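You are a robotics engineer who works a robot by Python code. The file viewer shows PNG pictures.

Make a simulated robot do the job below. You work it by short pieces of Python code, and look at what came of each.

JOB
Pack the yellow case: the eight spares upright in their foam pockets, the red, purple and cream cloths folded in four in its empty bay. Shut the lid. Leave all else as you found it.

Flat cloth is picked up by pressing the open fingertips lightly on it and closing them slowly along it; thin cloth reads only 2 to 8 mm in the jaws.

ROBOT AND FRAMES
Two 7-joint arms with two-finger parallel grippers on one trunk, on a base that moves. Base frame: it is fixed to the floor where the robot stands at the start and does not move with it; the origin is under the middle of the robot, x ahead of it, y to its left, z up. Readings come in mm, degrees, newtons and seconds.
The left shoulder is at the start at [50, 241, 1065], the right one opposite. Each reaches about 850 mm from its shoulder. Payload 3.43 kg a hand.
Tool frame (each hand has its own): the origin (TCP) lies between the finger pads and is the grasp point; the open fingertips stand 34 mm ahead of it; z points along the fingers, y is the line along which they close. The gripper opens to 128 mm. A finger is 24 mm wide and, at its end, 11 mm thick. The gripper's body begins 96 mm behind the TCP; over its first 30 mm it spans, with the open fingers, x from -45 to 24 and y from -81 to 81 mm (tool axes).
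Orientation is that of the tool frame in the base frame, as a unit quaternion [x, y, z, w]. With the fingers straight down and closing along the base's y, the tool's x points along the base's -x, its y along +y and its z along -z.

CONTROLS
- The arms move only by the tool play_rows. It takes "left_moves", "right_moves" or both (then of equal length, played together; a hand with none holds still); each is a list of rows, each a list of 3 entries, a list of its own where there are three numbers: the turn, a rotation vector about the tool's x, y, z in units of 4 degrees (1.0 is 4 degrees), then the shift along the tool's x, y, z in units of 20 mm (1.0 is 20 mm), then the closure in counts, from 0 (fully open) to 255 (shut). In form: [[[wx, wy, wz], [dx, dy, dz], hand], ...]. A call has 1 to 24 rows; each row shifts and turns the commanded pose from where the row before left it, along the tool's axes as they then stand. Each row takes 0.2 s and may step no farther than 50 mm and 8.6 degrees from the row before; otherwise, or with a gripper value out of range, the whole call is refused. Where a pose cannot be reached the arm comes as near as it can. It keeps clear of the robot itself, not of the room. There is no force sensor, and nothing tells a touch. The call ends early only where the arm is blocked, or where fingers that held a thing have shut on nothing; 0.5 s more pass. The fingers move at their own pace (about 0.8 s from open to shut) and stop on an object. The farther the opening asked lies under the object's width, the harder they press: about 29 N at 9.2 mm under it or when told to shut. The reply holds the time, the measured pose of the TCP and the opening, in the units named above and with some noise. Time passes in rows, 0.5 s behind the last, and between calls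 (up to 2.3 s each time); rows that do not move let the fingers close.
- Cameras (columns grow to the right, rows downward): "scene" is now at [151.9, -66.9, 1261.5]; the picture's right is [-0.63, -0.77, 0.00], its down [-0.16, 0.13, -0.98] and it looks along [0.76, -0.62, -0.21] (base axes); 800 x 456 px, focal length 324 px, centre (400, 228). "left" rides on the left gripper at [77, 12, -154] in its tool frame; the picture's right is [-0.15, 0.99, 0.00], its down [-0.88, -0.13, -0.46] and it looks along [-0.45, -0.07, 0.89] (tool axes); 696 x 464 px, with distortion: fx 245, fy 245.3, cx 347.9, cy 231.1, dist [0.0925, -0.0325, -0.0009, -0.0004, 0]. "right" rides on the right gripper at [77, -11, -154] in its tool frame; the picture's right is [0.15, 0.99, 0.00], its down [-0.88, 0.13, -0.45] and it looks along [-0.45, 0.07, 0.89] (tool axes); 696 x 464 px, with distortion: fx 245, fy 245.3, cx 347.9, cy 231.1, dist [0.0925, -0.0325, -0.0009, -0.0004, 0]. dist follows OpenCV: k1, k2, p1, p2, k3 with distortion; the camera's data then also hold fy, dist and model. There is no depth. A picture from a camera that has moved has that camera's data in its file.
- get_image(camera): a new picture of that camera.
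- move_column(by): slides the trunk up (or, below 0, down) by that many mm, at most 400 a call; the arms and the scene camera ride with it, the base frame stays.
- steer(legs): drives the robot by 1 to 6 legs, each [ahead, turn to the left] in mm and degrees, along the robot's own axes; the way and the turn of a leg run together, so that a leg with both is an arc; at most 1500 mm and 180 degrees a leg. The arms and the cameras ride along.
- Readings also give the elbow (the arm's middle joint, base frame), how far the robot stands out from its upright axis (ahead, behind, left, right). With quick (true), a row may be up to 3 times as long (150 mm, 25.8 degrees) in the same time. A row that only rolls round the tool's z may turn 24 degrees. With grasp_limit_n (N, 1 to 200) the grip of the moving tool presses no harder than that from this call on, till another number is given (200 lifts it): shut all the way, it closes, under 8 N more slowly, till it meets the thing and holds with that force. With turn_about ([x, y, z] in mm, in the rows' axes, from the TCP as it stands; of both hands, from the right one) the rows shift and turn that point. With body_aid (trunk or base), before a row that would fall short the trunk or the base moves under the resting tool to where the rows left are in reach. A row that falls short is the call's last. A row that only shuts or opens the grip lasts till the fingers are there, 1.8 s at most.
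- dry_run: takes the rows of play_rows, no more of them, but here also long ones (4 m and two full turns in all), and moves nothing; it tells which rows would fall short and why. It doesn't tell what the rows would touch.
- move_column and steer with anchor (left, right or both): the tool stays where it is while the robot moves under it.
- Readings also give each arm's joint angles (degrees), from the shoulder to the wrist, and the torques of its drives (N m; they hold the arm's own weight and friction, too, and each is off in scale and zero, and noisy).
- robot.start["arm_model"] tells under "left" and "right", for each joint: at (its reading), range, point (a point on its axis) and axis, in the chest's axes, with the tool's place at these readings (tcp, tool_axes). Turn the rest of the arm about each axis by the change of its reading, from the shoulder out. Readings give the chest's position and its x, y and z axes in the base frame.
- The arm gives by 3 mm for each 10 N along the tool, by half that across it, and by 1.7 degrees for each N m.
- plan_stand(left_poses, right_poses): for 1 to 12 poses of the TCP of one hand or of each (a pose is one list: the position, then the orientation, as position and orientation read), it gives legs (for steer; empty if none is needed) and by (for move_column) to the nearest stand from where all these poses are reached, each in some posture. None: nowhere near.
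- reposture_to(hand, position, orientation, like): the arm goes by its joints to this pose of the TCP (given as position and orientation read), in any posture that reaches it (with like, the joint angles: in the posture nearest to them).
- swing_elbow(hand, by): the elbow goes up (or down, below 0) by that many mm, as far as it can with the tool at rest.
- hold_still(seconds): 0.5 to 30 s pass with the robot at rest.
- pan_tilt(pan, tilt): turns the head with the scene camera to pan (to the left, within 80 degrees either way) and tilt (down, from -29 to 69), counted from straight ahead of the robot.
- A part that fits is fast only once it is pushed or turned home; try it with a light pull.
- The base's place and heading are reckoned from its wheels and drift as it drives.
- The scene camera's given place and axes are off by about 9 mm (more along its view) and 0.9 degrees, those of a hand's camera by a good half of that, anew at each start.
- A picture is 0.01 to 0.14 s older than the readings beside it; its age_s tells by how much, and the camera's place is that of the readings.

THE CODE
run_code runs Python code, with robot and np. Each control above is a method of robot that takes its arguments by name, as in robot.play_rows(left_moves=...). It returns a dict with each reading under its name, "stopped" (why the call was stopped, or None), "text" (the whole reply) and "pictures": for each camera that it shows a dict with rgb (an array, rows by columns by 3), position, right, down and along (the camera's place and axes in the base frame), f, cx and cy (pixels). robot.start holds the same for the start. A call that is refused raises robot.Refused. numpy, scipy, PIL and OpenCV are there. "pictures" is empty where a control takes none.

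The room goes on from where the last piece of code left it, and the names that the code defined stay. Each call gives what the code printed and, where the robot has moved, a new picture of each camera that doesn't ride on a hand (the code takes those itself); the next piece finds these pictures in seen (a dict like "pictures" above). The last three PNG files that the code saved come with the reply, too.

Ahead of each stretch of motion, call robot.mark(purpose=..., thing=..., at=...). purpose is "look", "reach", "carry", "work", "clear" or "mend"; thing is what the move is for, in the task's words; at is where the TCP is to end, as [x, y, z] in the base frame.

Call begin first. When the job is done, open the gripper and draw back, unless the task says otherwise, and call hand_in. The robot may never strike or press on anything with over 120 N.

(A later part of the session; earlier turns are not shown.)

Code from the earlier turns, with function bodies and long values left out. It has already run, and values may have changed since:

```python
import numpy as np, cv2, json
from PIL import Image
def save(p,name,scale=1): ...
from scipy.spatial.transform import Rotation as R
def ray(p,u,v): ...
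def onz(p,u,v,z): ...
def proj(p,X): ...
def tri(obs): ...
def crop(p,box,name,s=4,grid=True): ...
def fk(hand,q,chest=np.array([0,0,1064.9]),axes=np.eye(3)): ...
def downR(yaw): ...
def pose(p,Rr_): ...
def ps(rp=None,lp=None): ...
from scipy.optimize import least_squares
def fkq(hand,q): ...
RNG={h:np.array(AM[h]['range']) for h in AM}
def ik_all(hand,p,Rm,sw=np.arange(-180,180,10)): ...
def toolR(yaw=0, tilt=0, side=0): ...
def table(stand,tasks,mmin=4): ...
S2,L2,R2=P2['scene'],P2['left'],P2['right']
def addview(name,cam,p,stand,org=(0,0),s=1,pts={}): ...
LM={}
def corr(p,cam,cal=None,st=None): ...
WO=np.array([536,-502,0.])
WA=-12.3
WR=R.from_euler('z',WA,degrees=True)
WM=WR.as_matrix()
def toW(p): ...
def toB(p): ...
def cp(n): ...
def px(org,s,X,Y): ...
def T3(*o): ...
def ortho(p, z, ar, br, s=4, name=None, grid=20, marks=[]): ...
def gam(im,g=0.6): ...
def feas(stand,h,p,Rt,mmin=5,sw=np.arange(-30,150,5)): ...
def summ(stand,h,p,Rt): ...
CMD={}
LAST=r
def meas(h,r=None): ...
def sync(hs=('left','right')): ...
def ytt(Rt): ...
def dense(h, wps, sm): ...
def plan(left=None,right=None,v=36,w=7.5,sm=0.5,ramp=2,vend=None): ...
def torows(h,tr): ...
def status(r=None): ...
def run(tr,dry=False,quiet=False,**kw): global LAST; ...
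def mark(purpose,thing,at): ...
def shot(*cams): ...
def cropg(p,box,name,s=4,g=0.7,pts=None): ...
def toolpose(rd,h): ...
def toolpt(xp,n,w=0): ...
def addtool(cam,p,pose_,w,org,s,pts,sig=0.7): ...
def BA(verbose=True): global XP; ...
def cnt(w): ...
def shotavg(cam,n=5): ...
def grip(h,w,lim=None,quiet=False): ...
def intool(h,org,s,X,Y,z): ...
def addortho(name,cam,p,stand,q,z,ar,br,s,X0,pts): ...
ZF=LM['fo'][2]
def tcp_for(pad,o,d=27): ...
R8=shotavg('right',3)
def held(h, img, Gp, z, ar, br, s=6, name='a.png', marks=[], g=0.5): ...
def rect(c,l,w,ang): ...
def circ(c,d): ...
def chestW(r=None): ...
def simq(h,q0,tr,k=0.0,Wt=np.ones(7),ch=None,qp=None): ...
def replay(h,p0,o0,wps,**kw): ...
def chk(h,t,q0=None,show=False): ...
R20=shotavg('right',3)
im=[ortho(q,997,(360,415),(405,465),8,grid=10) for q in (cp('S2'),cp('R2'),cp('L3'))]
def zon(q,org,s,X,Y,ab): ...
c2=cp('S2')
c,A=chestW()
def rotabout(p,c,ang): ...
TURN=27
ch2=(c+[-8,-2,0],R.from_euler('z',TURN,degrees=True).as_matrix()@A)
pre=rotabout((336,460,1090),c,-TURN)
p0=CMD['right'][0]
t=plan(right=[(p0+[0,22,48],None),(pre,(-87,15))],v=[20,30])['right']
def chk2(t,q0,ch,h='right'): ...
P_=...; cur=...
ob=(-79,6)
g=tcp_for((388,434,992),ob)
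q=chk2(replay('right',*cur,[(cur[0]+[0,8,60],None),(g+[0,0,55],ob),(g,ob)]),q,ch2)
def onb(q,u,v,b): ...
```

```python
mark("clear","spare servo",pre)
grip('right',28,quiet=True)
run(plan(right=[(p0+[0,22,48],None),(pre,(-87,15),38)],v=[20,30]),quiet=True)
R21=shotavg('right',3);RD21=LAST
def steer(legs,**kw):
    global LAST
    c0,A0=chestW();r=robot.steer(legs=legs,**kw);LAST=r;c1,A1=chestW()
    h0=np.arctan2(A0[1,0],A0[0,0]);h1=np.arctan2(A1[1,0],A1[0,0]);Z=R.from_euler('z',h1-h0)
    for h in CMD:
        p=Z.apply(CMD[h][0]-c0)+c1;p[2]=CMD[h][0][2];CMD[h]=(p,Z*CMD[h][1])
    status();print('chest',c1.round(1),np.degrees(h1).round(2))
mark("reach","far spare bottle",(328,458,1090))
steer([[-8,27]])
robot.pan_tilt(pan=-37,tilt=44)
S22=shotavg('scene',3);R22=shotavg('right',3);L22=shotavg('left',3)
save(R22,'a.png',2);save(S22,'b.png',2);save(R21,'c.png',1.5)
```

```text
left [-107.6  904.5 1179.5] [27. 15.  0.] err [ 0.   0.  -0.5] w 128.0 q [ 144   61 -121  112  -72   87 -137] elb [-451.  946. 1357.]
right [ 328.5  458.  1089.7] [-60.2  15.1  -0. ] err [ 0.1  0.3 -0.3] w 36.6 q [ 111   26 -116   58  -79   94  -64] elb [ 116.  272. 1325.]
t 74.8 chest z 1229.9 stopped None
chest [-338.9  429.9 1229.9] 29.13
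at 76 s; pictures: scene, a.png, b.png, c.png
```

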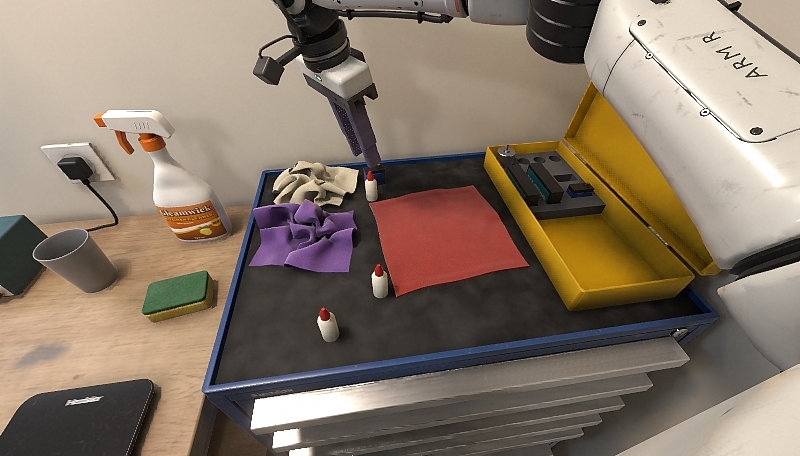

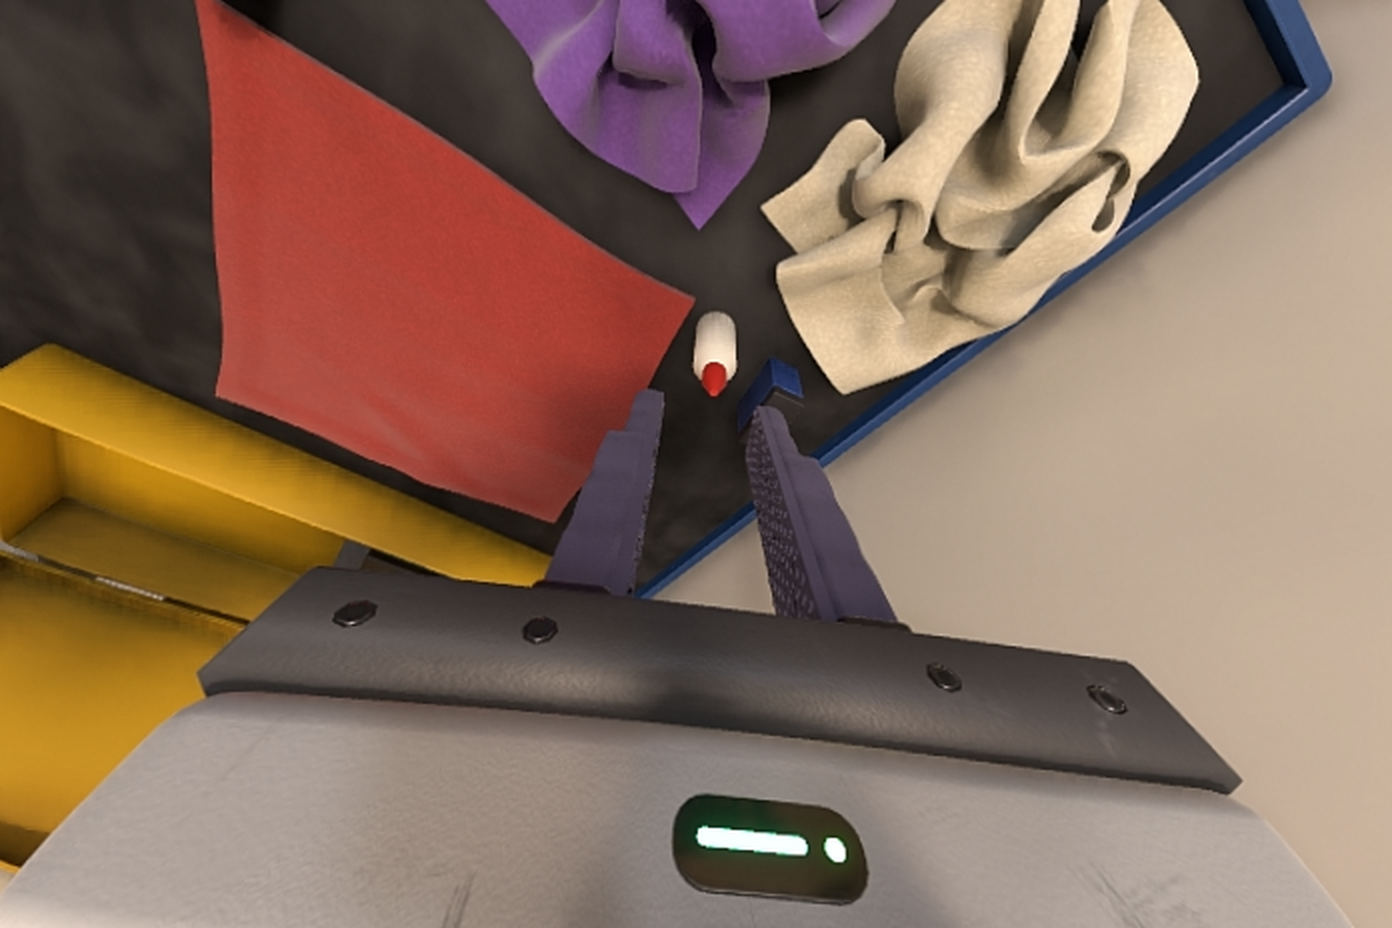

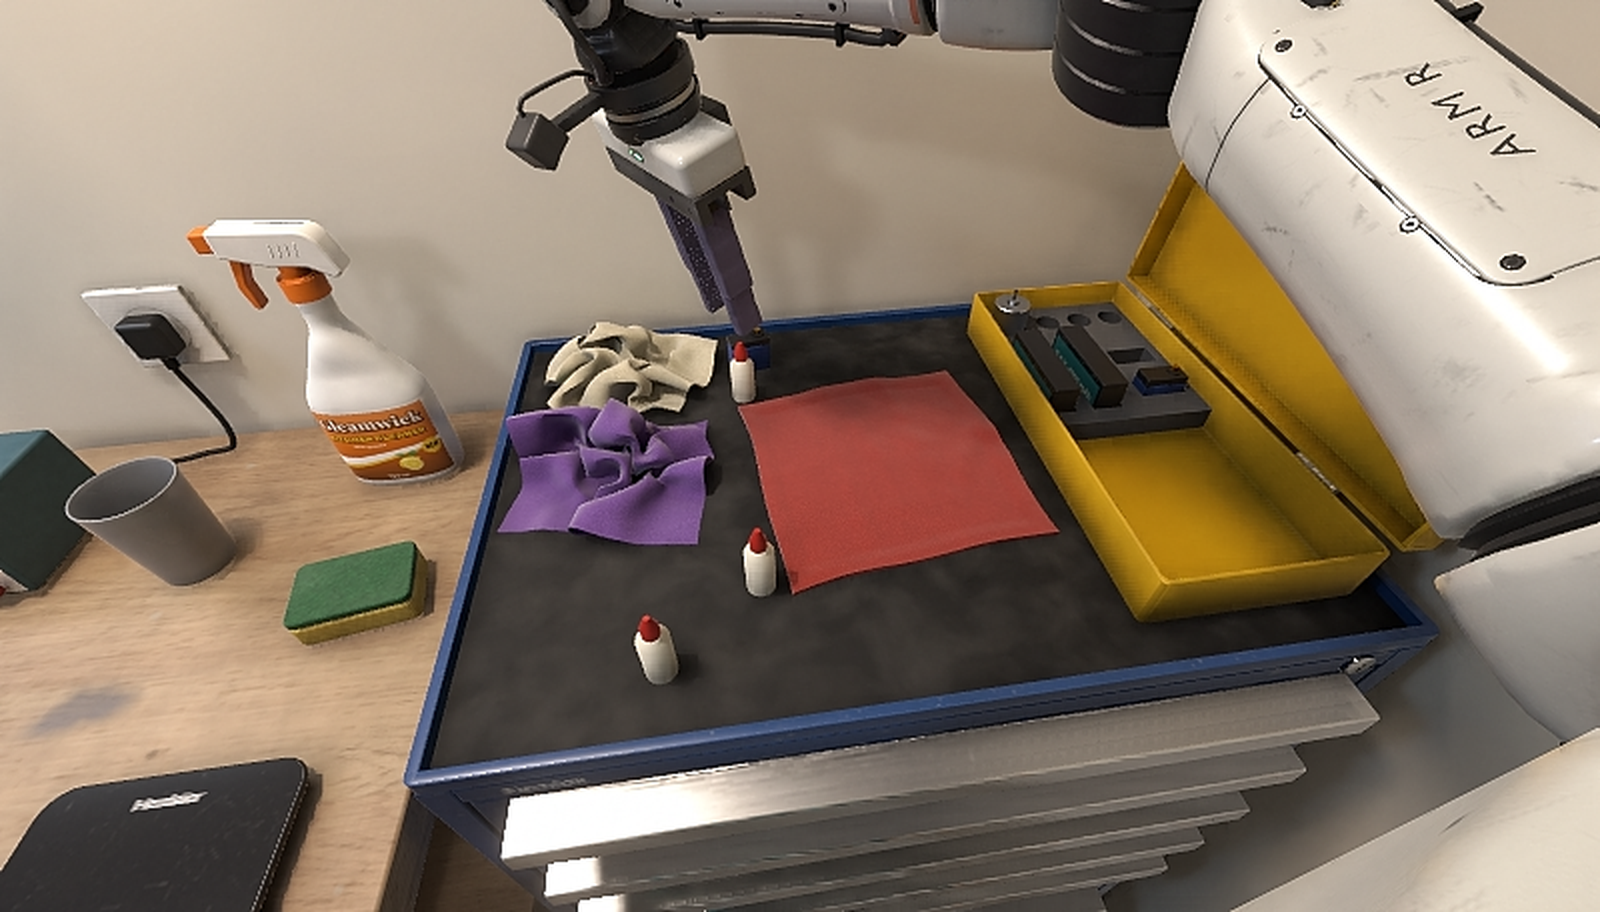

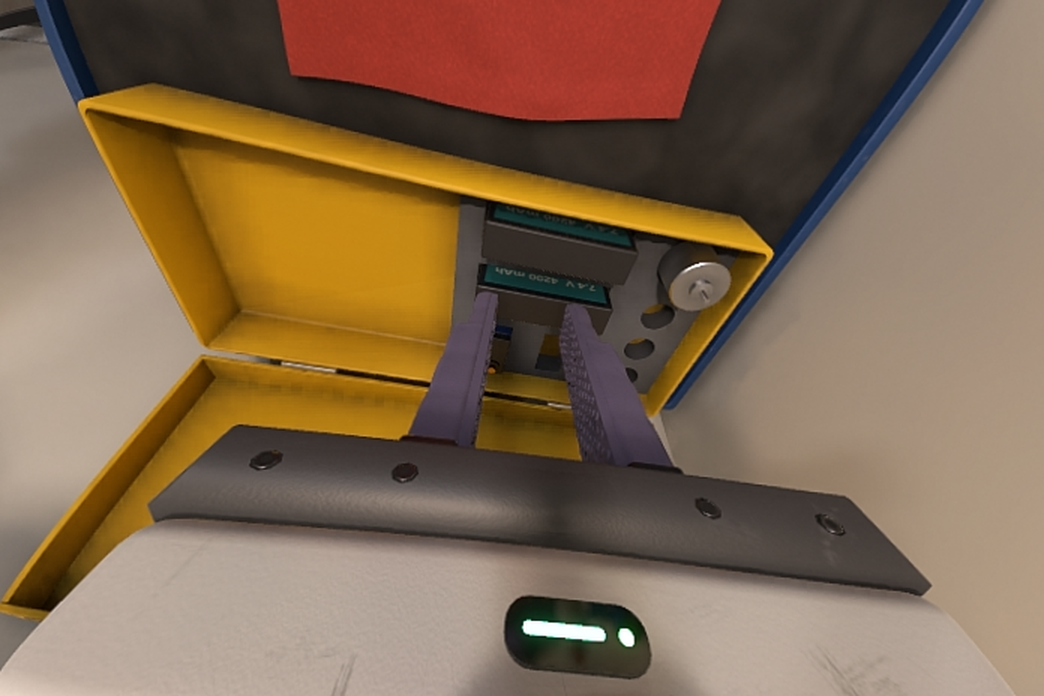

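```python
LMW={k:toW(v) for k,v in LM.items()}
def register(obs,apply=True):
    global WO,WA,WR,WM
    def res(x):
        M=R.from_euler('z',WA+x[2],degrees=True).as_matrix();out=[]
        piv=np.array([250,300,0.]);O=toB(piv)+[x[0],x[1],0]-M@piv
        for cam,p,s,pts,wt in obs:
            q=corr(p,cam)
            out.append(wt*(proj(q,[M@LMW[k]+O for k in pts])-np.array([px((0,0),s,*pts[k]) for k in pts])).ravel())
        res.O=O;return np.concatenate(out)
    s=least_squares(res,np.zeros(3),loss='soft_l1',f_scale=0.7);e=res(s.x);print('shift',s.x.round(2),'res',e.round(1))
    if apply:
        cb={h:(toB(CMD[h][0]),WR*CMD[h][1]) for h in CMD}
        WO=res.O;WA+=s.x[2];WR=R.from_euler('z',WA,degrees=True);WM=WR.as_matrix()
        for h in CMD: CMD[h]=(toW(cb[h][0]),WR.inv()*cb[h][1])
register([('right',R22,2,dict(rFL=(695,298),rNR=(216,396),rFR=(556,521),pFR=(698,230),b3=(713,391)),1),('scene',S22,2,dict(rFL=(738,406),rNL=(792,593),rNR=(1058,532),rFR=(947,371),pNR=(698,544),pNL=(499,531),b1=(647,618),b2=(757,531),b3=(740,344),cNL=(1167,582),cNR=(1388,551),cFL=(976,294)),1)])
status()
im=[held('right',R22,meas('right'),z,(310,365),(415,475),9,None,marks=[circ((337.6,444.6),d)],g=.9) for z,d in ((961.5,21.5),(1024,4))]
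Image.fromarray(np.hstack(im)).save('a.png')
```

```text
shift [1.22 2.63 0.26] res [ 0.   1.3  0.6 -0.8 -0.4  0.8  0.1 -0.3 -0.7 -0.   0.2  0.2  0.2  0.1  0.2 -0.2 -0.3 -0.2 -0.3  0.1 -0.6  0.3  0.1  0.1  0.4 -0.1 -0.1 -0.4 -1.  -0.5 -0.1
  0.7  0.1 -0.1]
left [-105.5  903.3 1179.5] [26.8 15.   0. ] err [ 0.   0.  -0.5] w 128.0 q [ 144   61 -121  112  -72   87 -137] elb [-449.  946. 1357.]
right [ 328.5  454.8 1089.7] [-60.5  15.1  -0. ] err [ 0.1  0.3 -0.3] w 36.6 q [ 111   26 -116   58  -79   94  -64] elb [ 115.  270. 1325.]
t 74.8 chest z 1229.9 stopped None
at 76 s; pictures: a.png
```

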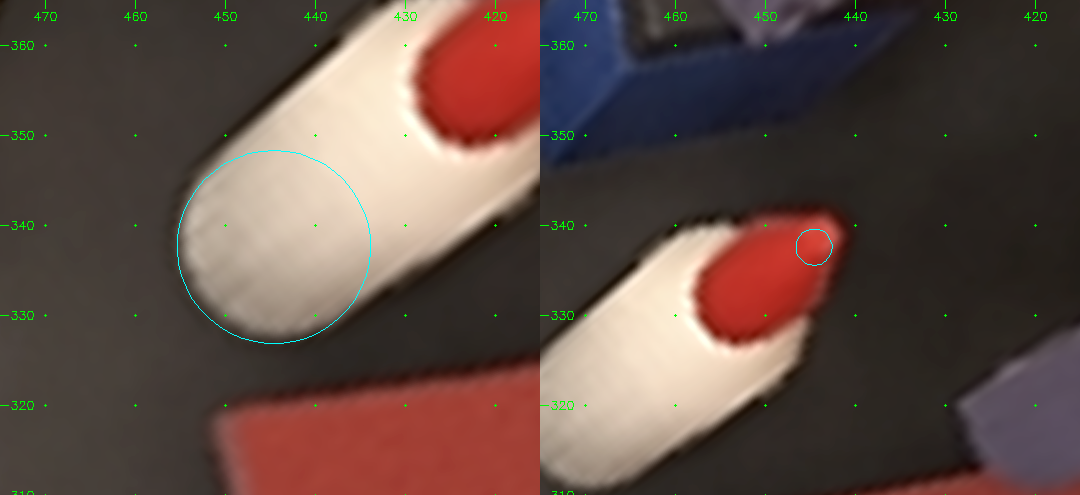

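```python
def bottle_check(pb,G,name='a.png'):
    img=shotavg('right',3);dz=meas('right')[0][2]-G[0][2]
    im=[held('right',img,meas('right'),z,(362,408),(pb-25,pb+25),10,None,marks=[circ((384.4,pb),d)],g=g_) for z,d,g_ in ((ZF,24,.5),(961.5+dz,21.5,.8),(1024+dz,4,.8))]
    Image.fromarray(np.hstack(im)).save(name);cropg(img,(290,140,420,260),'b.png',6,0.6);return img
ob=(-75,15);g=tcp_for((338.4,444.2,992.3),ob)
mark("reach","far spare bottle",g)
run(plan(right=[(g+[-1,3,40],ob,34),(g,ob)],v=[20,15],ramp=1),quiet=True)
grip('right',0,9)
G=meas('right');off=G[0]-g
o2=(-90,15);P_=tcp_for((384.4,43.4,992.3+27.5),o2)
tr=plan(right=[(g+[0,0,78],ob),((360,260,1102),(-85,15)),(P_+[0,12,52],o2),(P_,None)],v=[22,36,36,14])
chk('right',tr['right'])
mark("carry","far spare bottle",P_-[0,0,23])
run(tr)
R23=bottle_check(43.4,G)
```

```text
left [-106.2  903.8 1179.5] [26.8 15.   0. ] err [-0.7  0.5 -0.5] w 128.0 q [ 144   61 -121  112  -72   87 -137] elb [-449.  946. 1357.]
right [ 336.2  451.8 1018.8] [-75.   15.3   0.3] err [-0.4  0.9  0.4] w 21.1 q [ 103   24 -117   52  -79   90  -52] elb [ 124.  287. 1286.]
t 79.0 chest z 1229.9 stopped None
right 21 rows; end q [ 112.   61. -125.   44.  -87.   90.  -81.] margins [51. 46. 22. 41. 76. 17. 90.] elbow b min 87.0 z min 1281.0 end [  85.   87. 1281.] err 0.0
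left [-106.   903.7 1179.6] [26.8 15.   0. ] err [-0.5  0.4 -0.4] w 128.0 q [ 144   61 -121  112  -72   87 -137] elb [-449.  946. 1358.]
right [ 383.    51.1 1046.3] [-90.2  15.   -0. ] err [-1.4  0.7  0.4] w 21.1 q [ 111   62 -121   45  -89   91  -81] elb [  84.   84. 1279.]
t 83.6 chest z 1230.5 stopped None
at 84 s; pictures: scene, a.png, b.png
```

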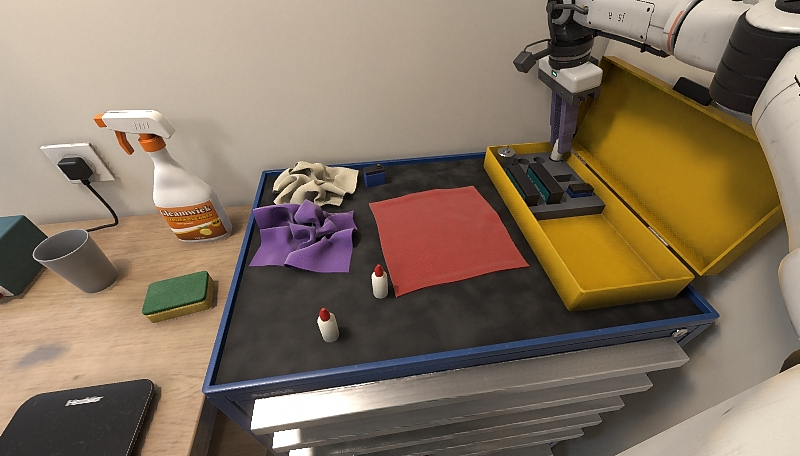

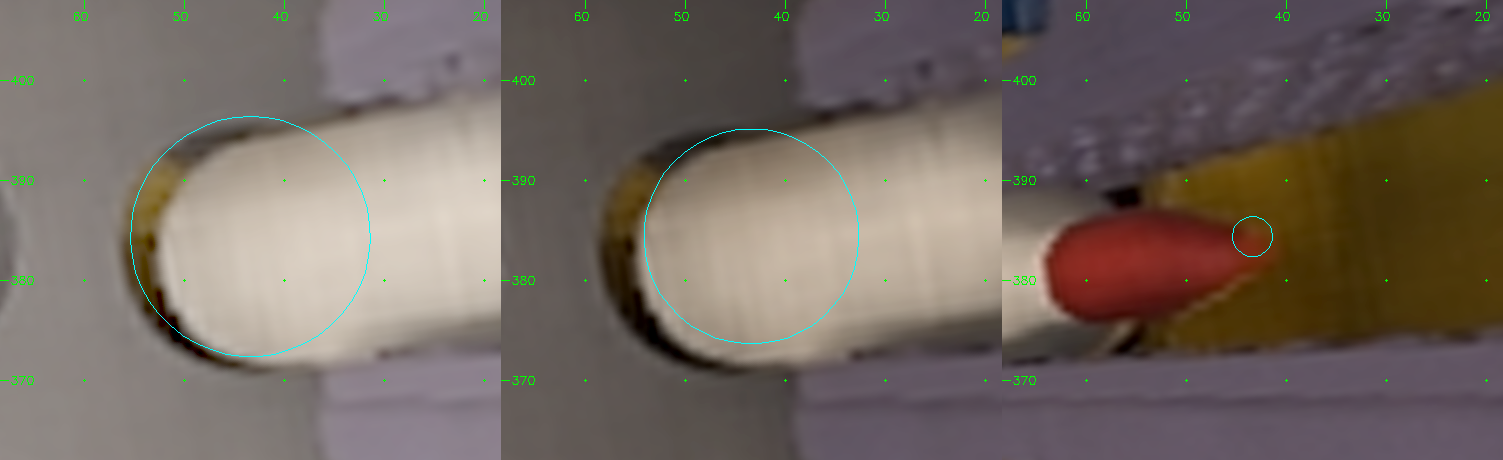

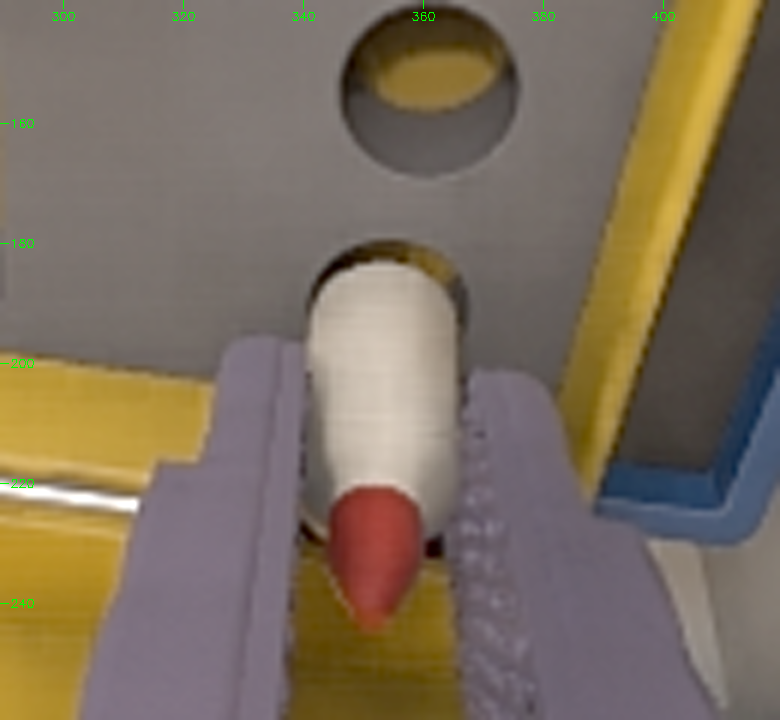

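```python
run(plan(right=[(P_+[0.5,0.2,-2],None),(P_+[0.5,0.2,-23],None)],v=[2,8],ramp=1,sm=0))
R24=shotavg('right',3);cropg(R24,(290,140,420,260),'b.png',5,0.6);print(LAST['right_joint torques'])
```

```text
left [-106.2  903.8 1179.5] [26.8 15.   0. ] err [-0.7  0.5 -0.5] w 128.0 q [ 144   61 -121  112  -72   87 -137] elb [-449.  946. 1357.]
right [ 384.    51.  1023.7] [-90.3  15.    0.1] err [-0.9  0.4  0.8] w 21.1 q [ 108   62 -121   46  -88   88  -80] elb [  85.   84. 1270.]
t 85.0 chest z 1230.4 stopped None
[11.15, -4.56, 3.75, -1.34, -0.22, -0.01, 0.1]
at 85 s; pictures: scene, b.png
```

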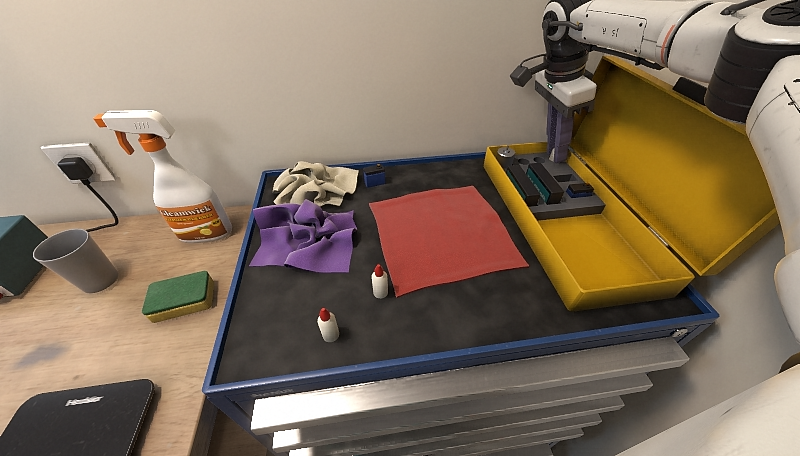

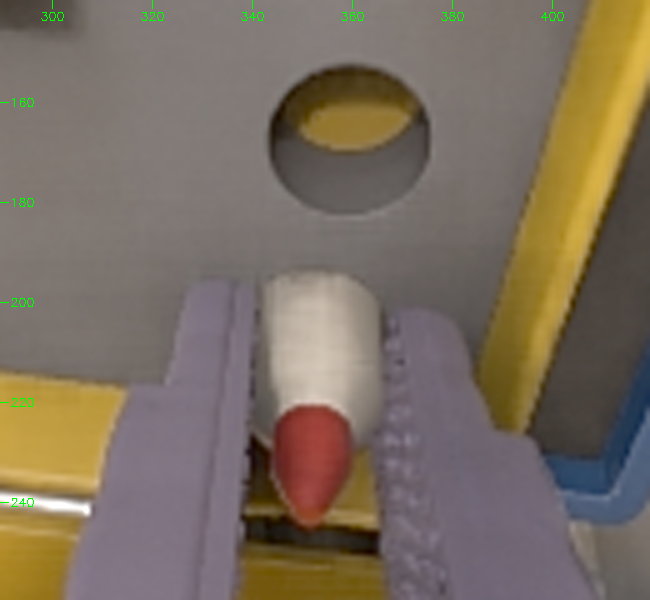

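```python
def to_bottle(b_,name):
    p0=CMD['right'][0]
    mark("clear","spare bottle",p0+[0,12,62])
    grip('right',27,quiet=True)
    ob=(-60,15);g=tcp_for((*b_,992.3),ob)
    tr=plan(right=[(p0+[0,12,62],None),((320,340,1098),(-75,15),34),(g+[4,0,72],ob),(g+[0,0,48],ob)],v=[20,38,36,18])
    chk('right',tr['right']);mark("reach",name,g);run(tr)
    img=shotavg('right',3)
    im=[held('right',img,meas('right'),z,(b_[0]-22,b_[0]+22),(b_[1]-25,b_[1]+25),10,None,marks=[circ(b_,d)],g=.9) for z,d in ((961.5,21.5),(1024,4))]
    Image.fromarray(np.hstack(im)).save('a.png');return img
R25=to_bottle((112.8,449.3),"second spare bottle")
```

```text
right 21 rows; end q [ 117.   36. -110.  112.  -76.   93.  -20.] margins [51. 59. 26. 32. 74. 17. 91.] elbow b min 86.0 z min 1272.0 end [ 109.  213. 1344.] err 0.0
left [-106.3  903.8 1179.5] [26.8 15.   0. ] err [-0.8  0.5 -0.5] w 128.0 q [ 144   61 -121  112  -72   87 -137] elb [-449.  946. 1357.]
right [ 108.4  456.5 1065.5] [-60.4  15.2  -0.1] err [-0.9  1.2 -0.9] w 32.9 q [ 116   35 -109  112  -76   94  -20] elb [ 109.  215. 1342.]
t 90.1 chest z 1229.7 stopped None
at 90 s; pictures: scene, a.png
```

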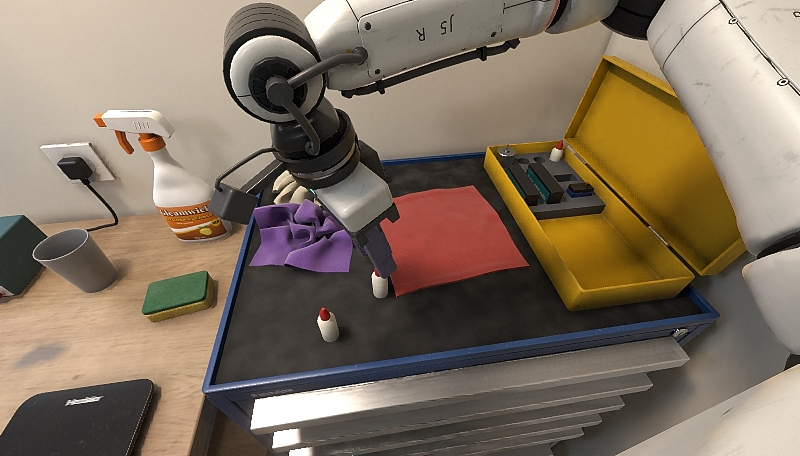

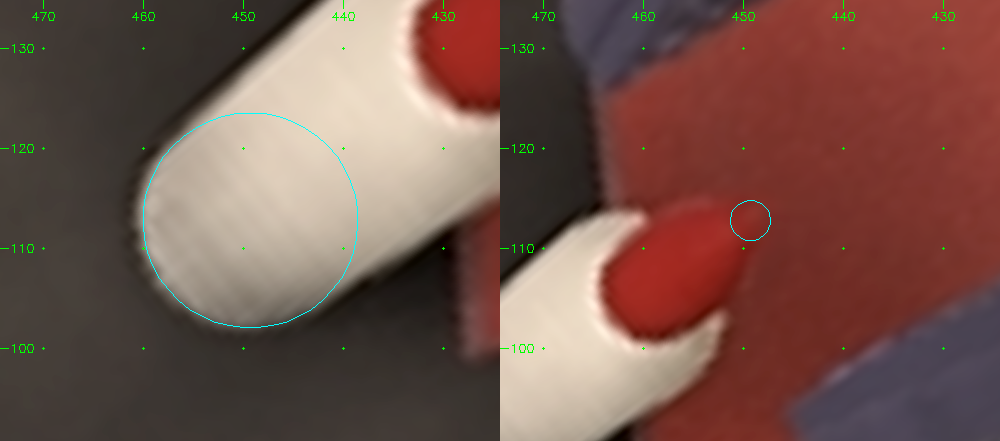

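```python
CMD['right']=(CMD['right'][0]+[-0.9,0.7,0.1],CMD['right'][1])
def carry_bottle(b_,pb,name):
    global G,P_
    ob=(-60,15);g=tcp_for((*b_,992.3),ob)
    run(plan(right=[(g,ob)],v=16,ramp=1),quiet=True)
    grip('right',0,9,quiet=True);print('w',LAST['right_grip_width'])
    G=meas('right')
    o2=(-90,15);P_=tcp_for((383.6,pb+0.6,992.3+27.5),o2)
    tr=plan(right=[(g+[3,-2,80],ob),((330,320,1104),(-78,15)),(P_+[0,12,55],o2),(P_,None)],v=[22,38,36,14])
    chk('right',tr['right']);mark("carry",name,P_-[0,0,23]);run(tr)
    return bottle_check(pb,G)
R26=carry_bottle((112.7,450.0),78.6,"second spare bottle")
```

```text
w 21.1
right 23 rows; end q [ 110.   60. -119.   49.  -90.   92.  -76.] margins [51. 58. 28. 31. 74. 15. 95.] elbow b min 92.0 z min 1279.0 end [  88.   92. 1279.] err 0.0
left [-106.1  903.6 1179.5] [26.8 15.   0. ] err [-0.6  0.3 -0.5] w 128.0 q [ 144   61 -121  112  -72   87 -137] elb [-449.  946. 1357.]
right [ 383.5   85.1 1045.9] [-90.1  15.2   0.3] err [-0.1 -1.1  0. ] w 21.1 q [ 112   61 -121   49  -89   91  -75] elb [  87.   91. 1281.]
t 98.2 chest z 1229.9 stopped None
at 98 s; pictures: scene, a.png, b.png
```

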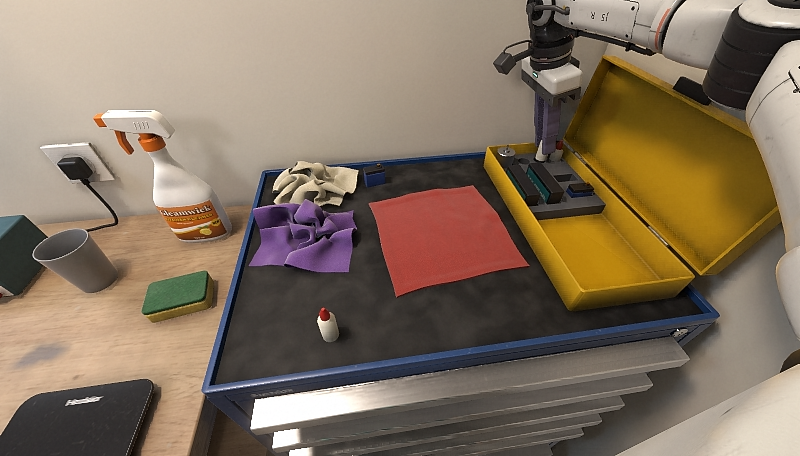

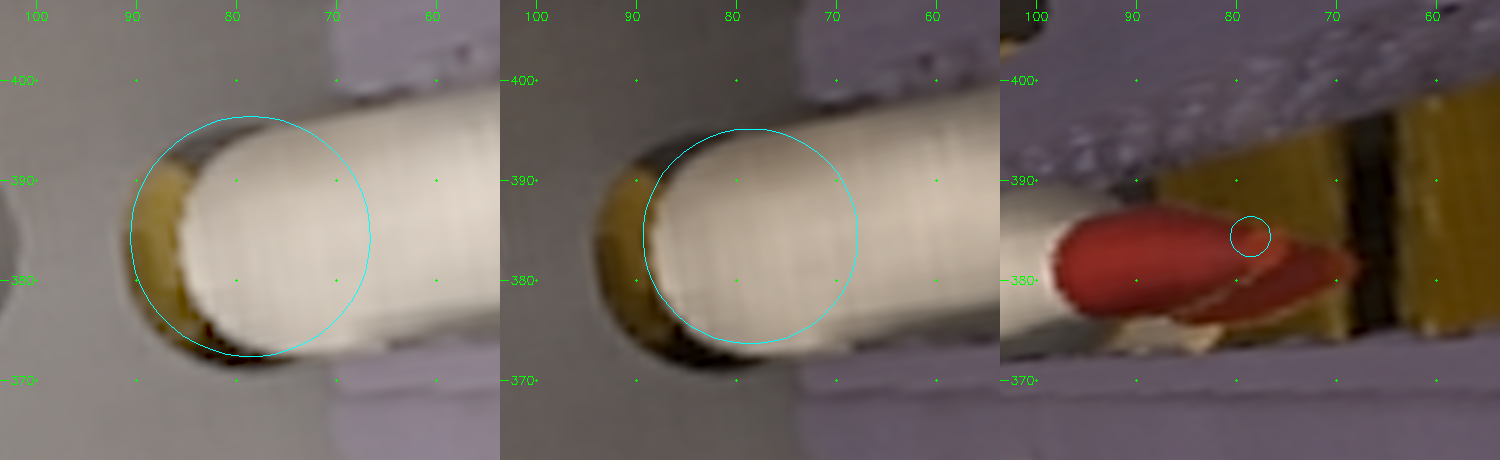

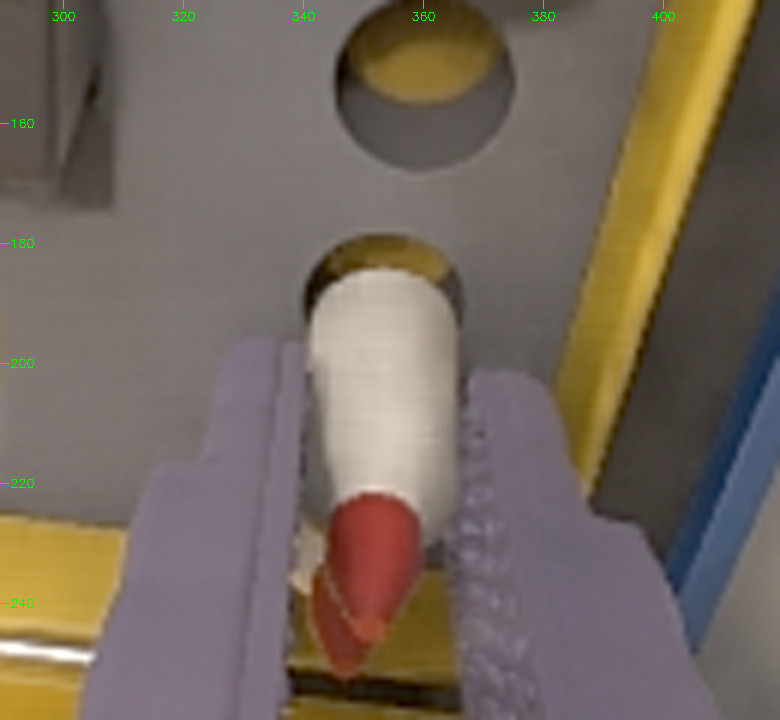

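```python
run(plan(right=[(P_+[0.1,1.8,-1.5],None),(P_+[0.1,1.8,-23],None)],v=[1.6,8],ramp=1,sm=0))
R27=shotavg('right',3);cropg(R27,(290,140,420,260),'b.png',5,0.6);print(LAST['right_joint torques'])
```

```text
left [-106.2  903.8 1179.5] [26.8 15.   0. ] err [-0.7  0.5 -0.5] w 128.0 q [ 144   61 -121  112  -72   87 -137] elb [-449.  946. 1357.]
right [ 383.5   87.2 1023.4] [-90.1  15.2   0.4] err [-0.2 -0.8  0.5] w 21.1 q [ 109   61 -121   50  -88   88  -74] elb [  88.   91. 1273.]
t 99.8 chest z 1229.9 stopped None
[11.35, -3.65, 4.13, -1.05, -0.24, 0.0, 0.12]
at 100 s; pictures: scene, b.png
```

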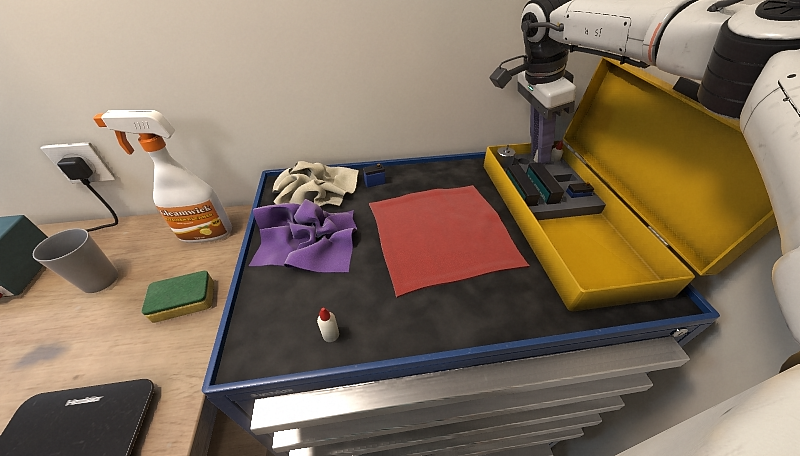

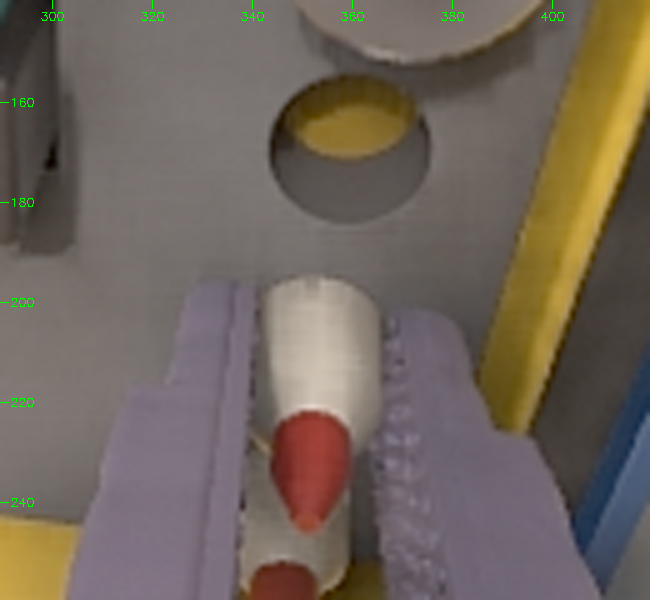

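```python
R28=to_bottle((54.5,522.4),"third spare bottle")
```

```text
right 23 rows; end q [ 116.   20. -106.  106.  -71.   92.  -10.] margins [52. 43. 26. 38. 75. 16. 97.] elbow b min 93.0 z min 1275.0 end [ 101.  298. 1354.] err 0.0
left [-106.4  903.9 1179.9] [26.8 15.   0. ] err [-0.9  0.5 -0.1] w 128.0 q [ 144   61 -121  112  -72   87 -137] elb [-449.  946. 1358.]
right [  51.4  528.9 1066.1] [-60.1  15.1  -0.1] err [ 0.4  0.5 -0.3] w 34.0 q [ 115   20 -106  106  -71   92  -10] elb [ 101.  298. 1353.]
t 106.0 chest z 1230.3 stopped None
at 106 s; pictures: scene, a.png
```

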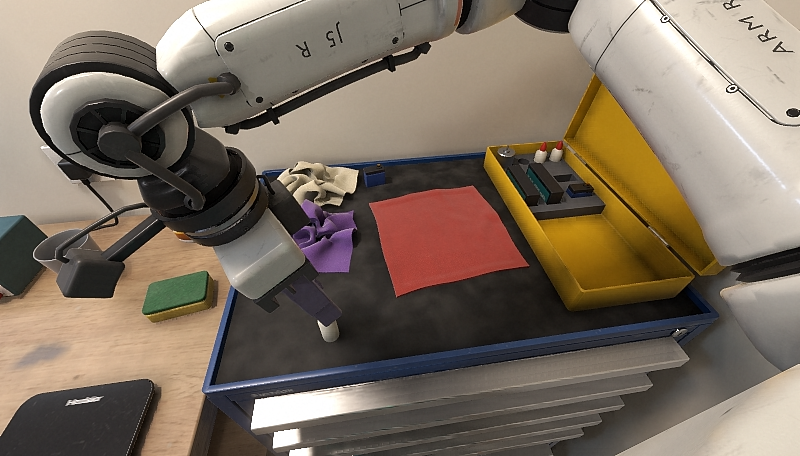

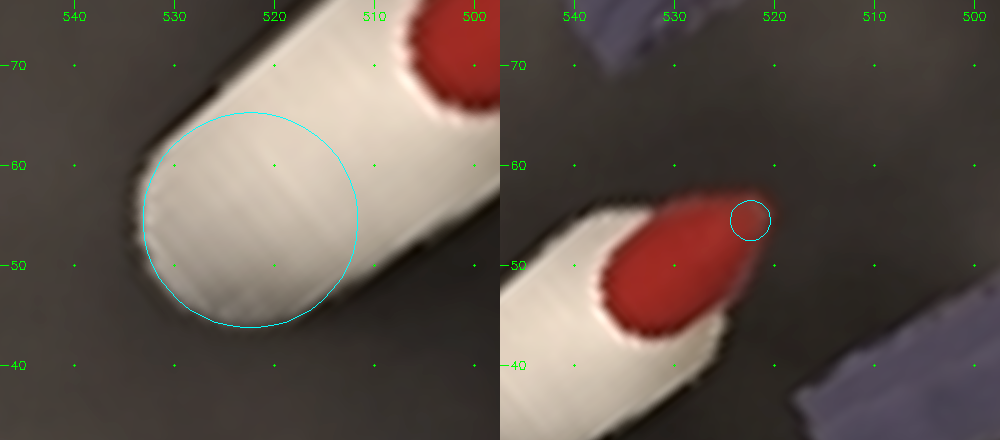

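```python
R29=carry_bottle((54.7,522.4),114.3,"third spare bottle")
```

```text
w 21.1
right 25 rows; end q [ 110.   58. -120.   51.  -88.   92.  -71.] margins [ 52.  42.  27.  37.  75.  15. 100.] elbow b min 104.0 z min 1283.0 end [  94.  104. 1283.] err 0.0
left [-106.1  903.7 1179.5] [26.8 15.   0. ] err [-0.6  0.4 -0.5] w 128.0 q [ 144   61 -121  112  -71   87 -137] elb [-449.  946. 1357.]
right [ 383.3  121.4 1046.4] [-89.8  14.9   0. ] err [-0.3 -0.5  0.5] w 21.1 q [ 110   58 -118   51  -89   93  -71] elb [  93.  102. 1280.]
t 114.9 chest z 1229.0 stopped None
at 115 s; pictures: scene, a.png, b.png
```

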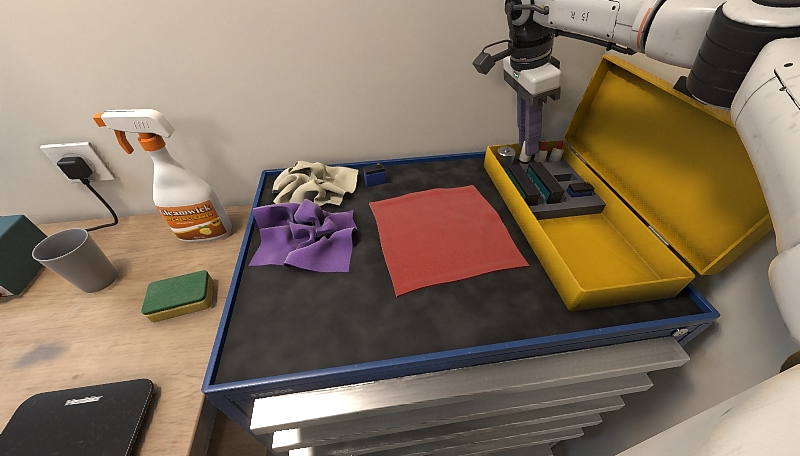

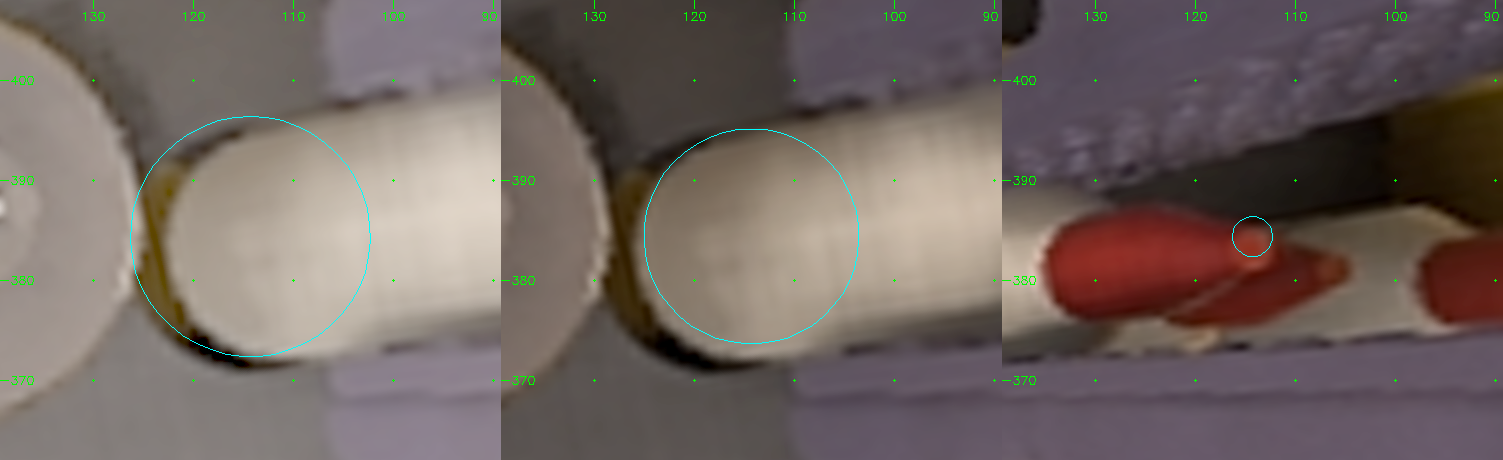

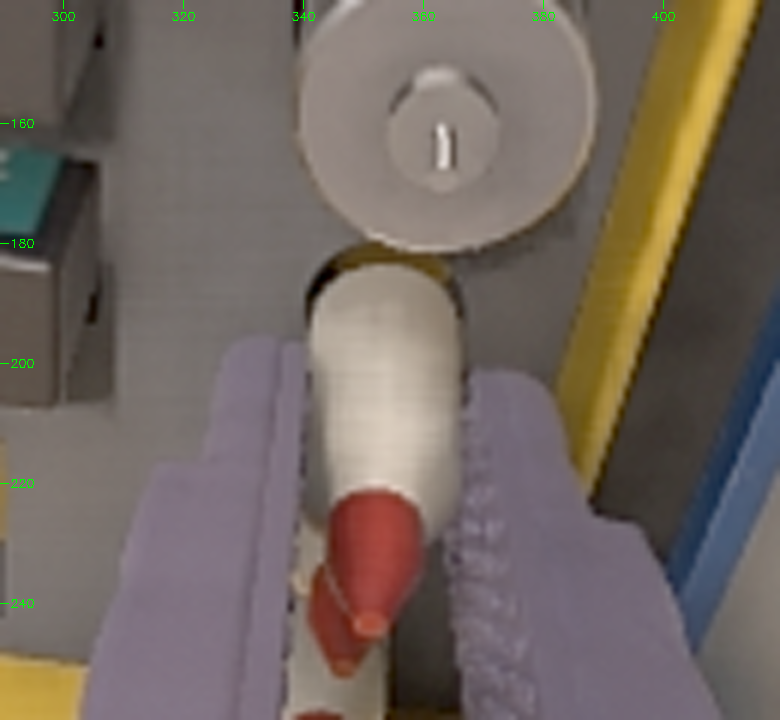

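```python
run(plan(right=[(P_+[0.1,0,-23],None)],v=8,ramp=1,sm=0))
R30=shotavg('right',3);cropg(R30,(290,140,420,260),'b.png',5,0.6);print(LAST['right_joint torques'])
S30=shotavg('scene',5)
im=[ortho(q,997,(360,415),(405,465),8,grid=10,marks=[rect((388,434),39.5,19.5,101.5)]) for q in (corr(S30,'scene'),corr(R22,'right'))]+[ortho(corr(R22,'right'),961.5,(360,415),(405,465),8,grid=10,marks=[rect((388,434),39.5,19.5,101.5)])];Image.fromarray(gam(np.hstack(im),.5)).save('a.png')
```

```text
left [-106.2  903.8 1179.5] [26.8 15.   0. ] err [-0.7  0.5 -0.5] w 128.0 q [ 144   61 -121  112  -71   87 -137] elb [-449.  946. 1357.]
right [ 383.   120.6 1023.9] [-89.9  15.    0.1] err [-0.7 -1.3  1. ] w 21.1 q [ 107   59 -118   52  -89   90  -70] elb [  94.  101. 1272.]
t 116.2 chest z 1229.0 stopped None
[12.49, -3.22, 4.18, -0.55, -0.26, 0.03, 0.08]
at 116 s; pictures: scene, b.png, a.png
```

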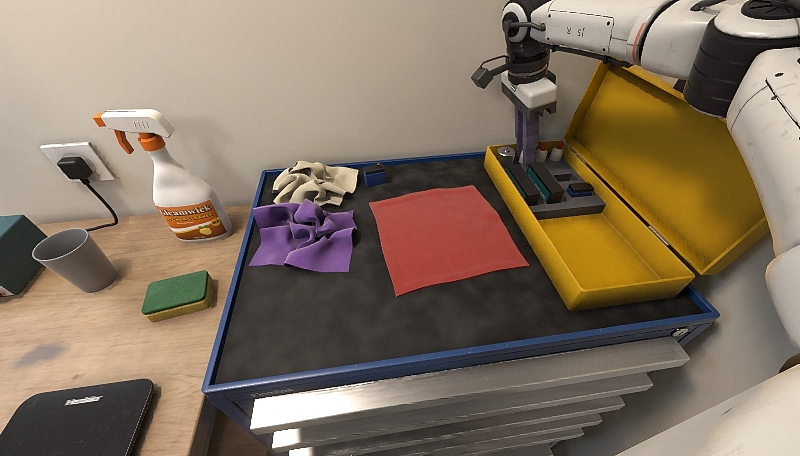

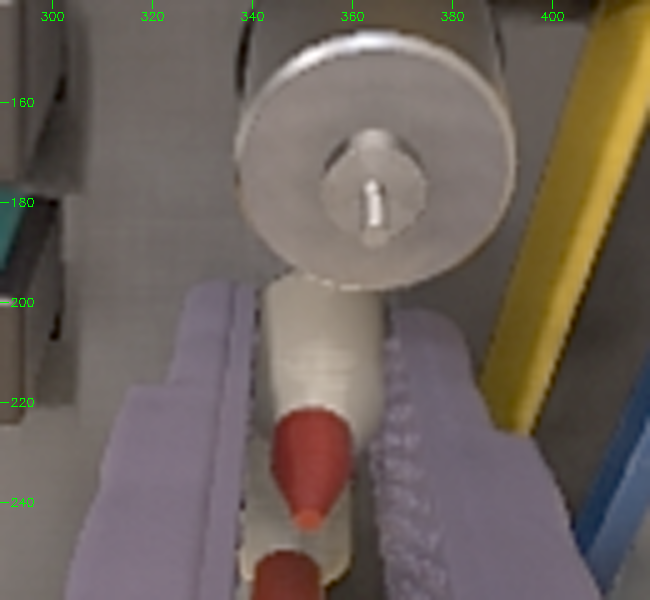

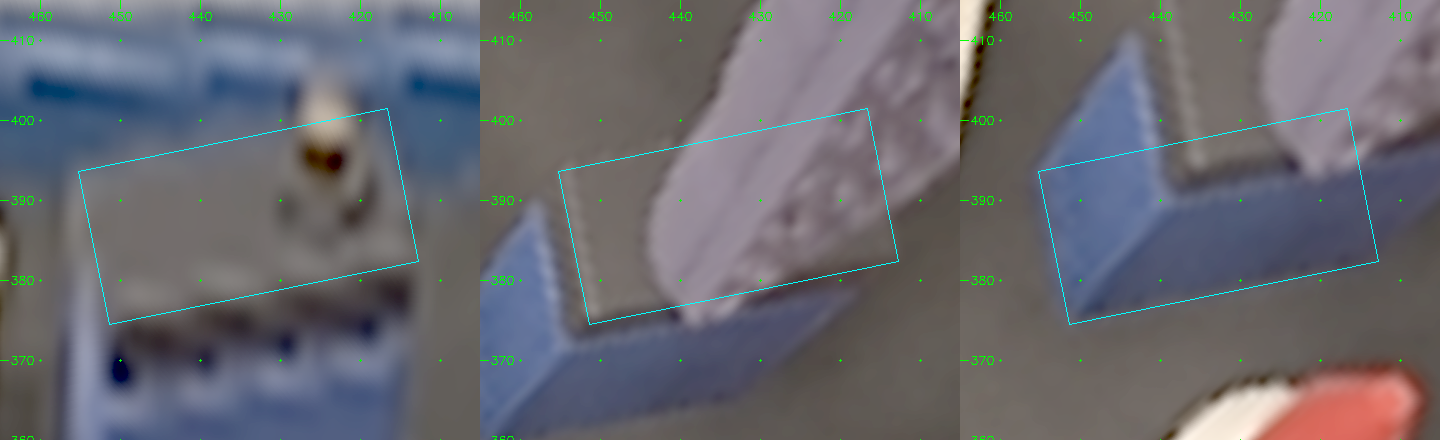

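```python
p0=CMD['right'][0]
mark("clear","third spare bottle",p0+[0,12,62])
grip('right',27,quiet=True)
o1=(-78.5,7);g=tcp_for((388.3,434,992.5),o1)
tr=plan(right=[(p0+[0,12,62],None),(g+[-8,-15,62],o1,32),(g+[0,0,30],o1)],v=[20,36,18])
chk('right',tr['right']);mark("reach","last spare servo",g);run(tr)
R31=shotavg('right',3)
im=[held('right',R31,meas('right'),z,(360,415),(405,465),10,None,marks=[rect((388.3,434),39.5,19.5,101.5)],g=.6) for z in (961.5,997)]
Image.fromarray(np.hstack(im)).save('a.png');save(R31,'b.png',2)
```

```text
right 16 rows; end q [  99.   18. -109.   23.  -78.   94.  -69.] margins [ 57.  41.  29.  21.  75.  18. 101.] elbow b min 103.0 z min 1269.0 end [ 119.  320. 1269.] err 0.0
left [-106.2  903.7 1179.5] [26.8 15.   0. ] err [-0.7  0.4 -0.5] w 128.0 q [ 144   61 -121  112  -72   87 -137] elb [-449.  946. 1357.]
right [ 387.5  435.6 1049.6] [-78.8   7.    0. ] err [-0.2 -1.7  0.3] w 30.0 q [  99   18 -108   24  -79   94  -68] elb [ 120.  317. 1270.]
t 120.7 chest z 1230.0 stopped None
at 121 s; pictures: scene, a.png, b.png
```

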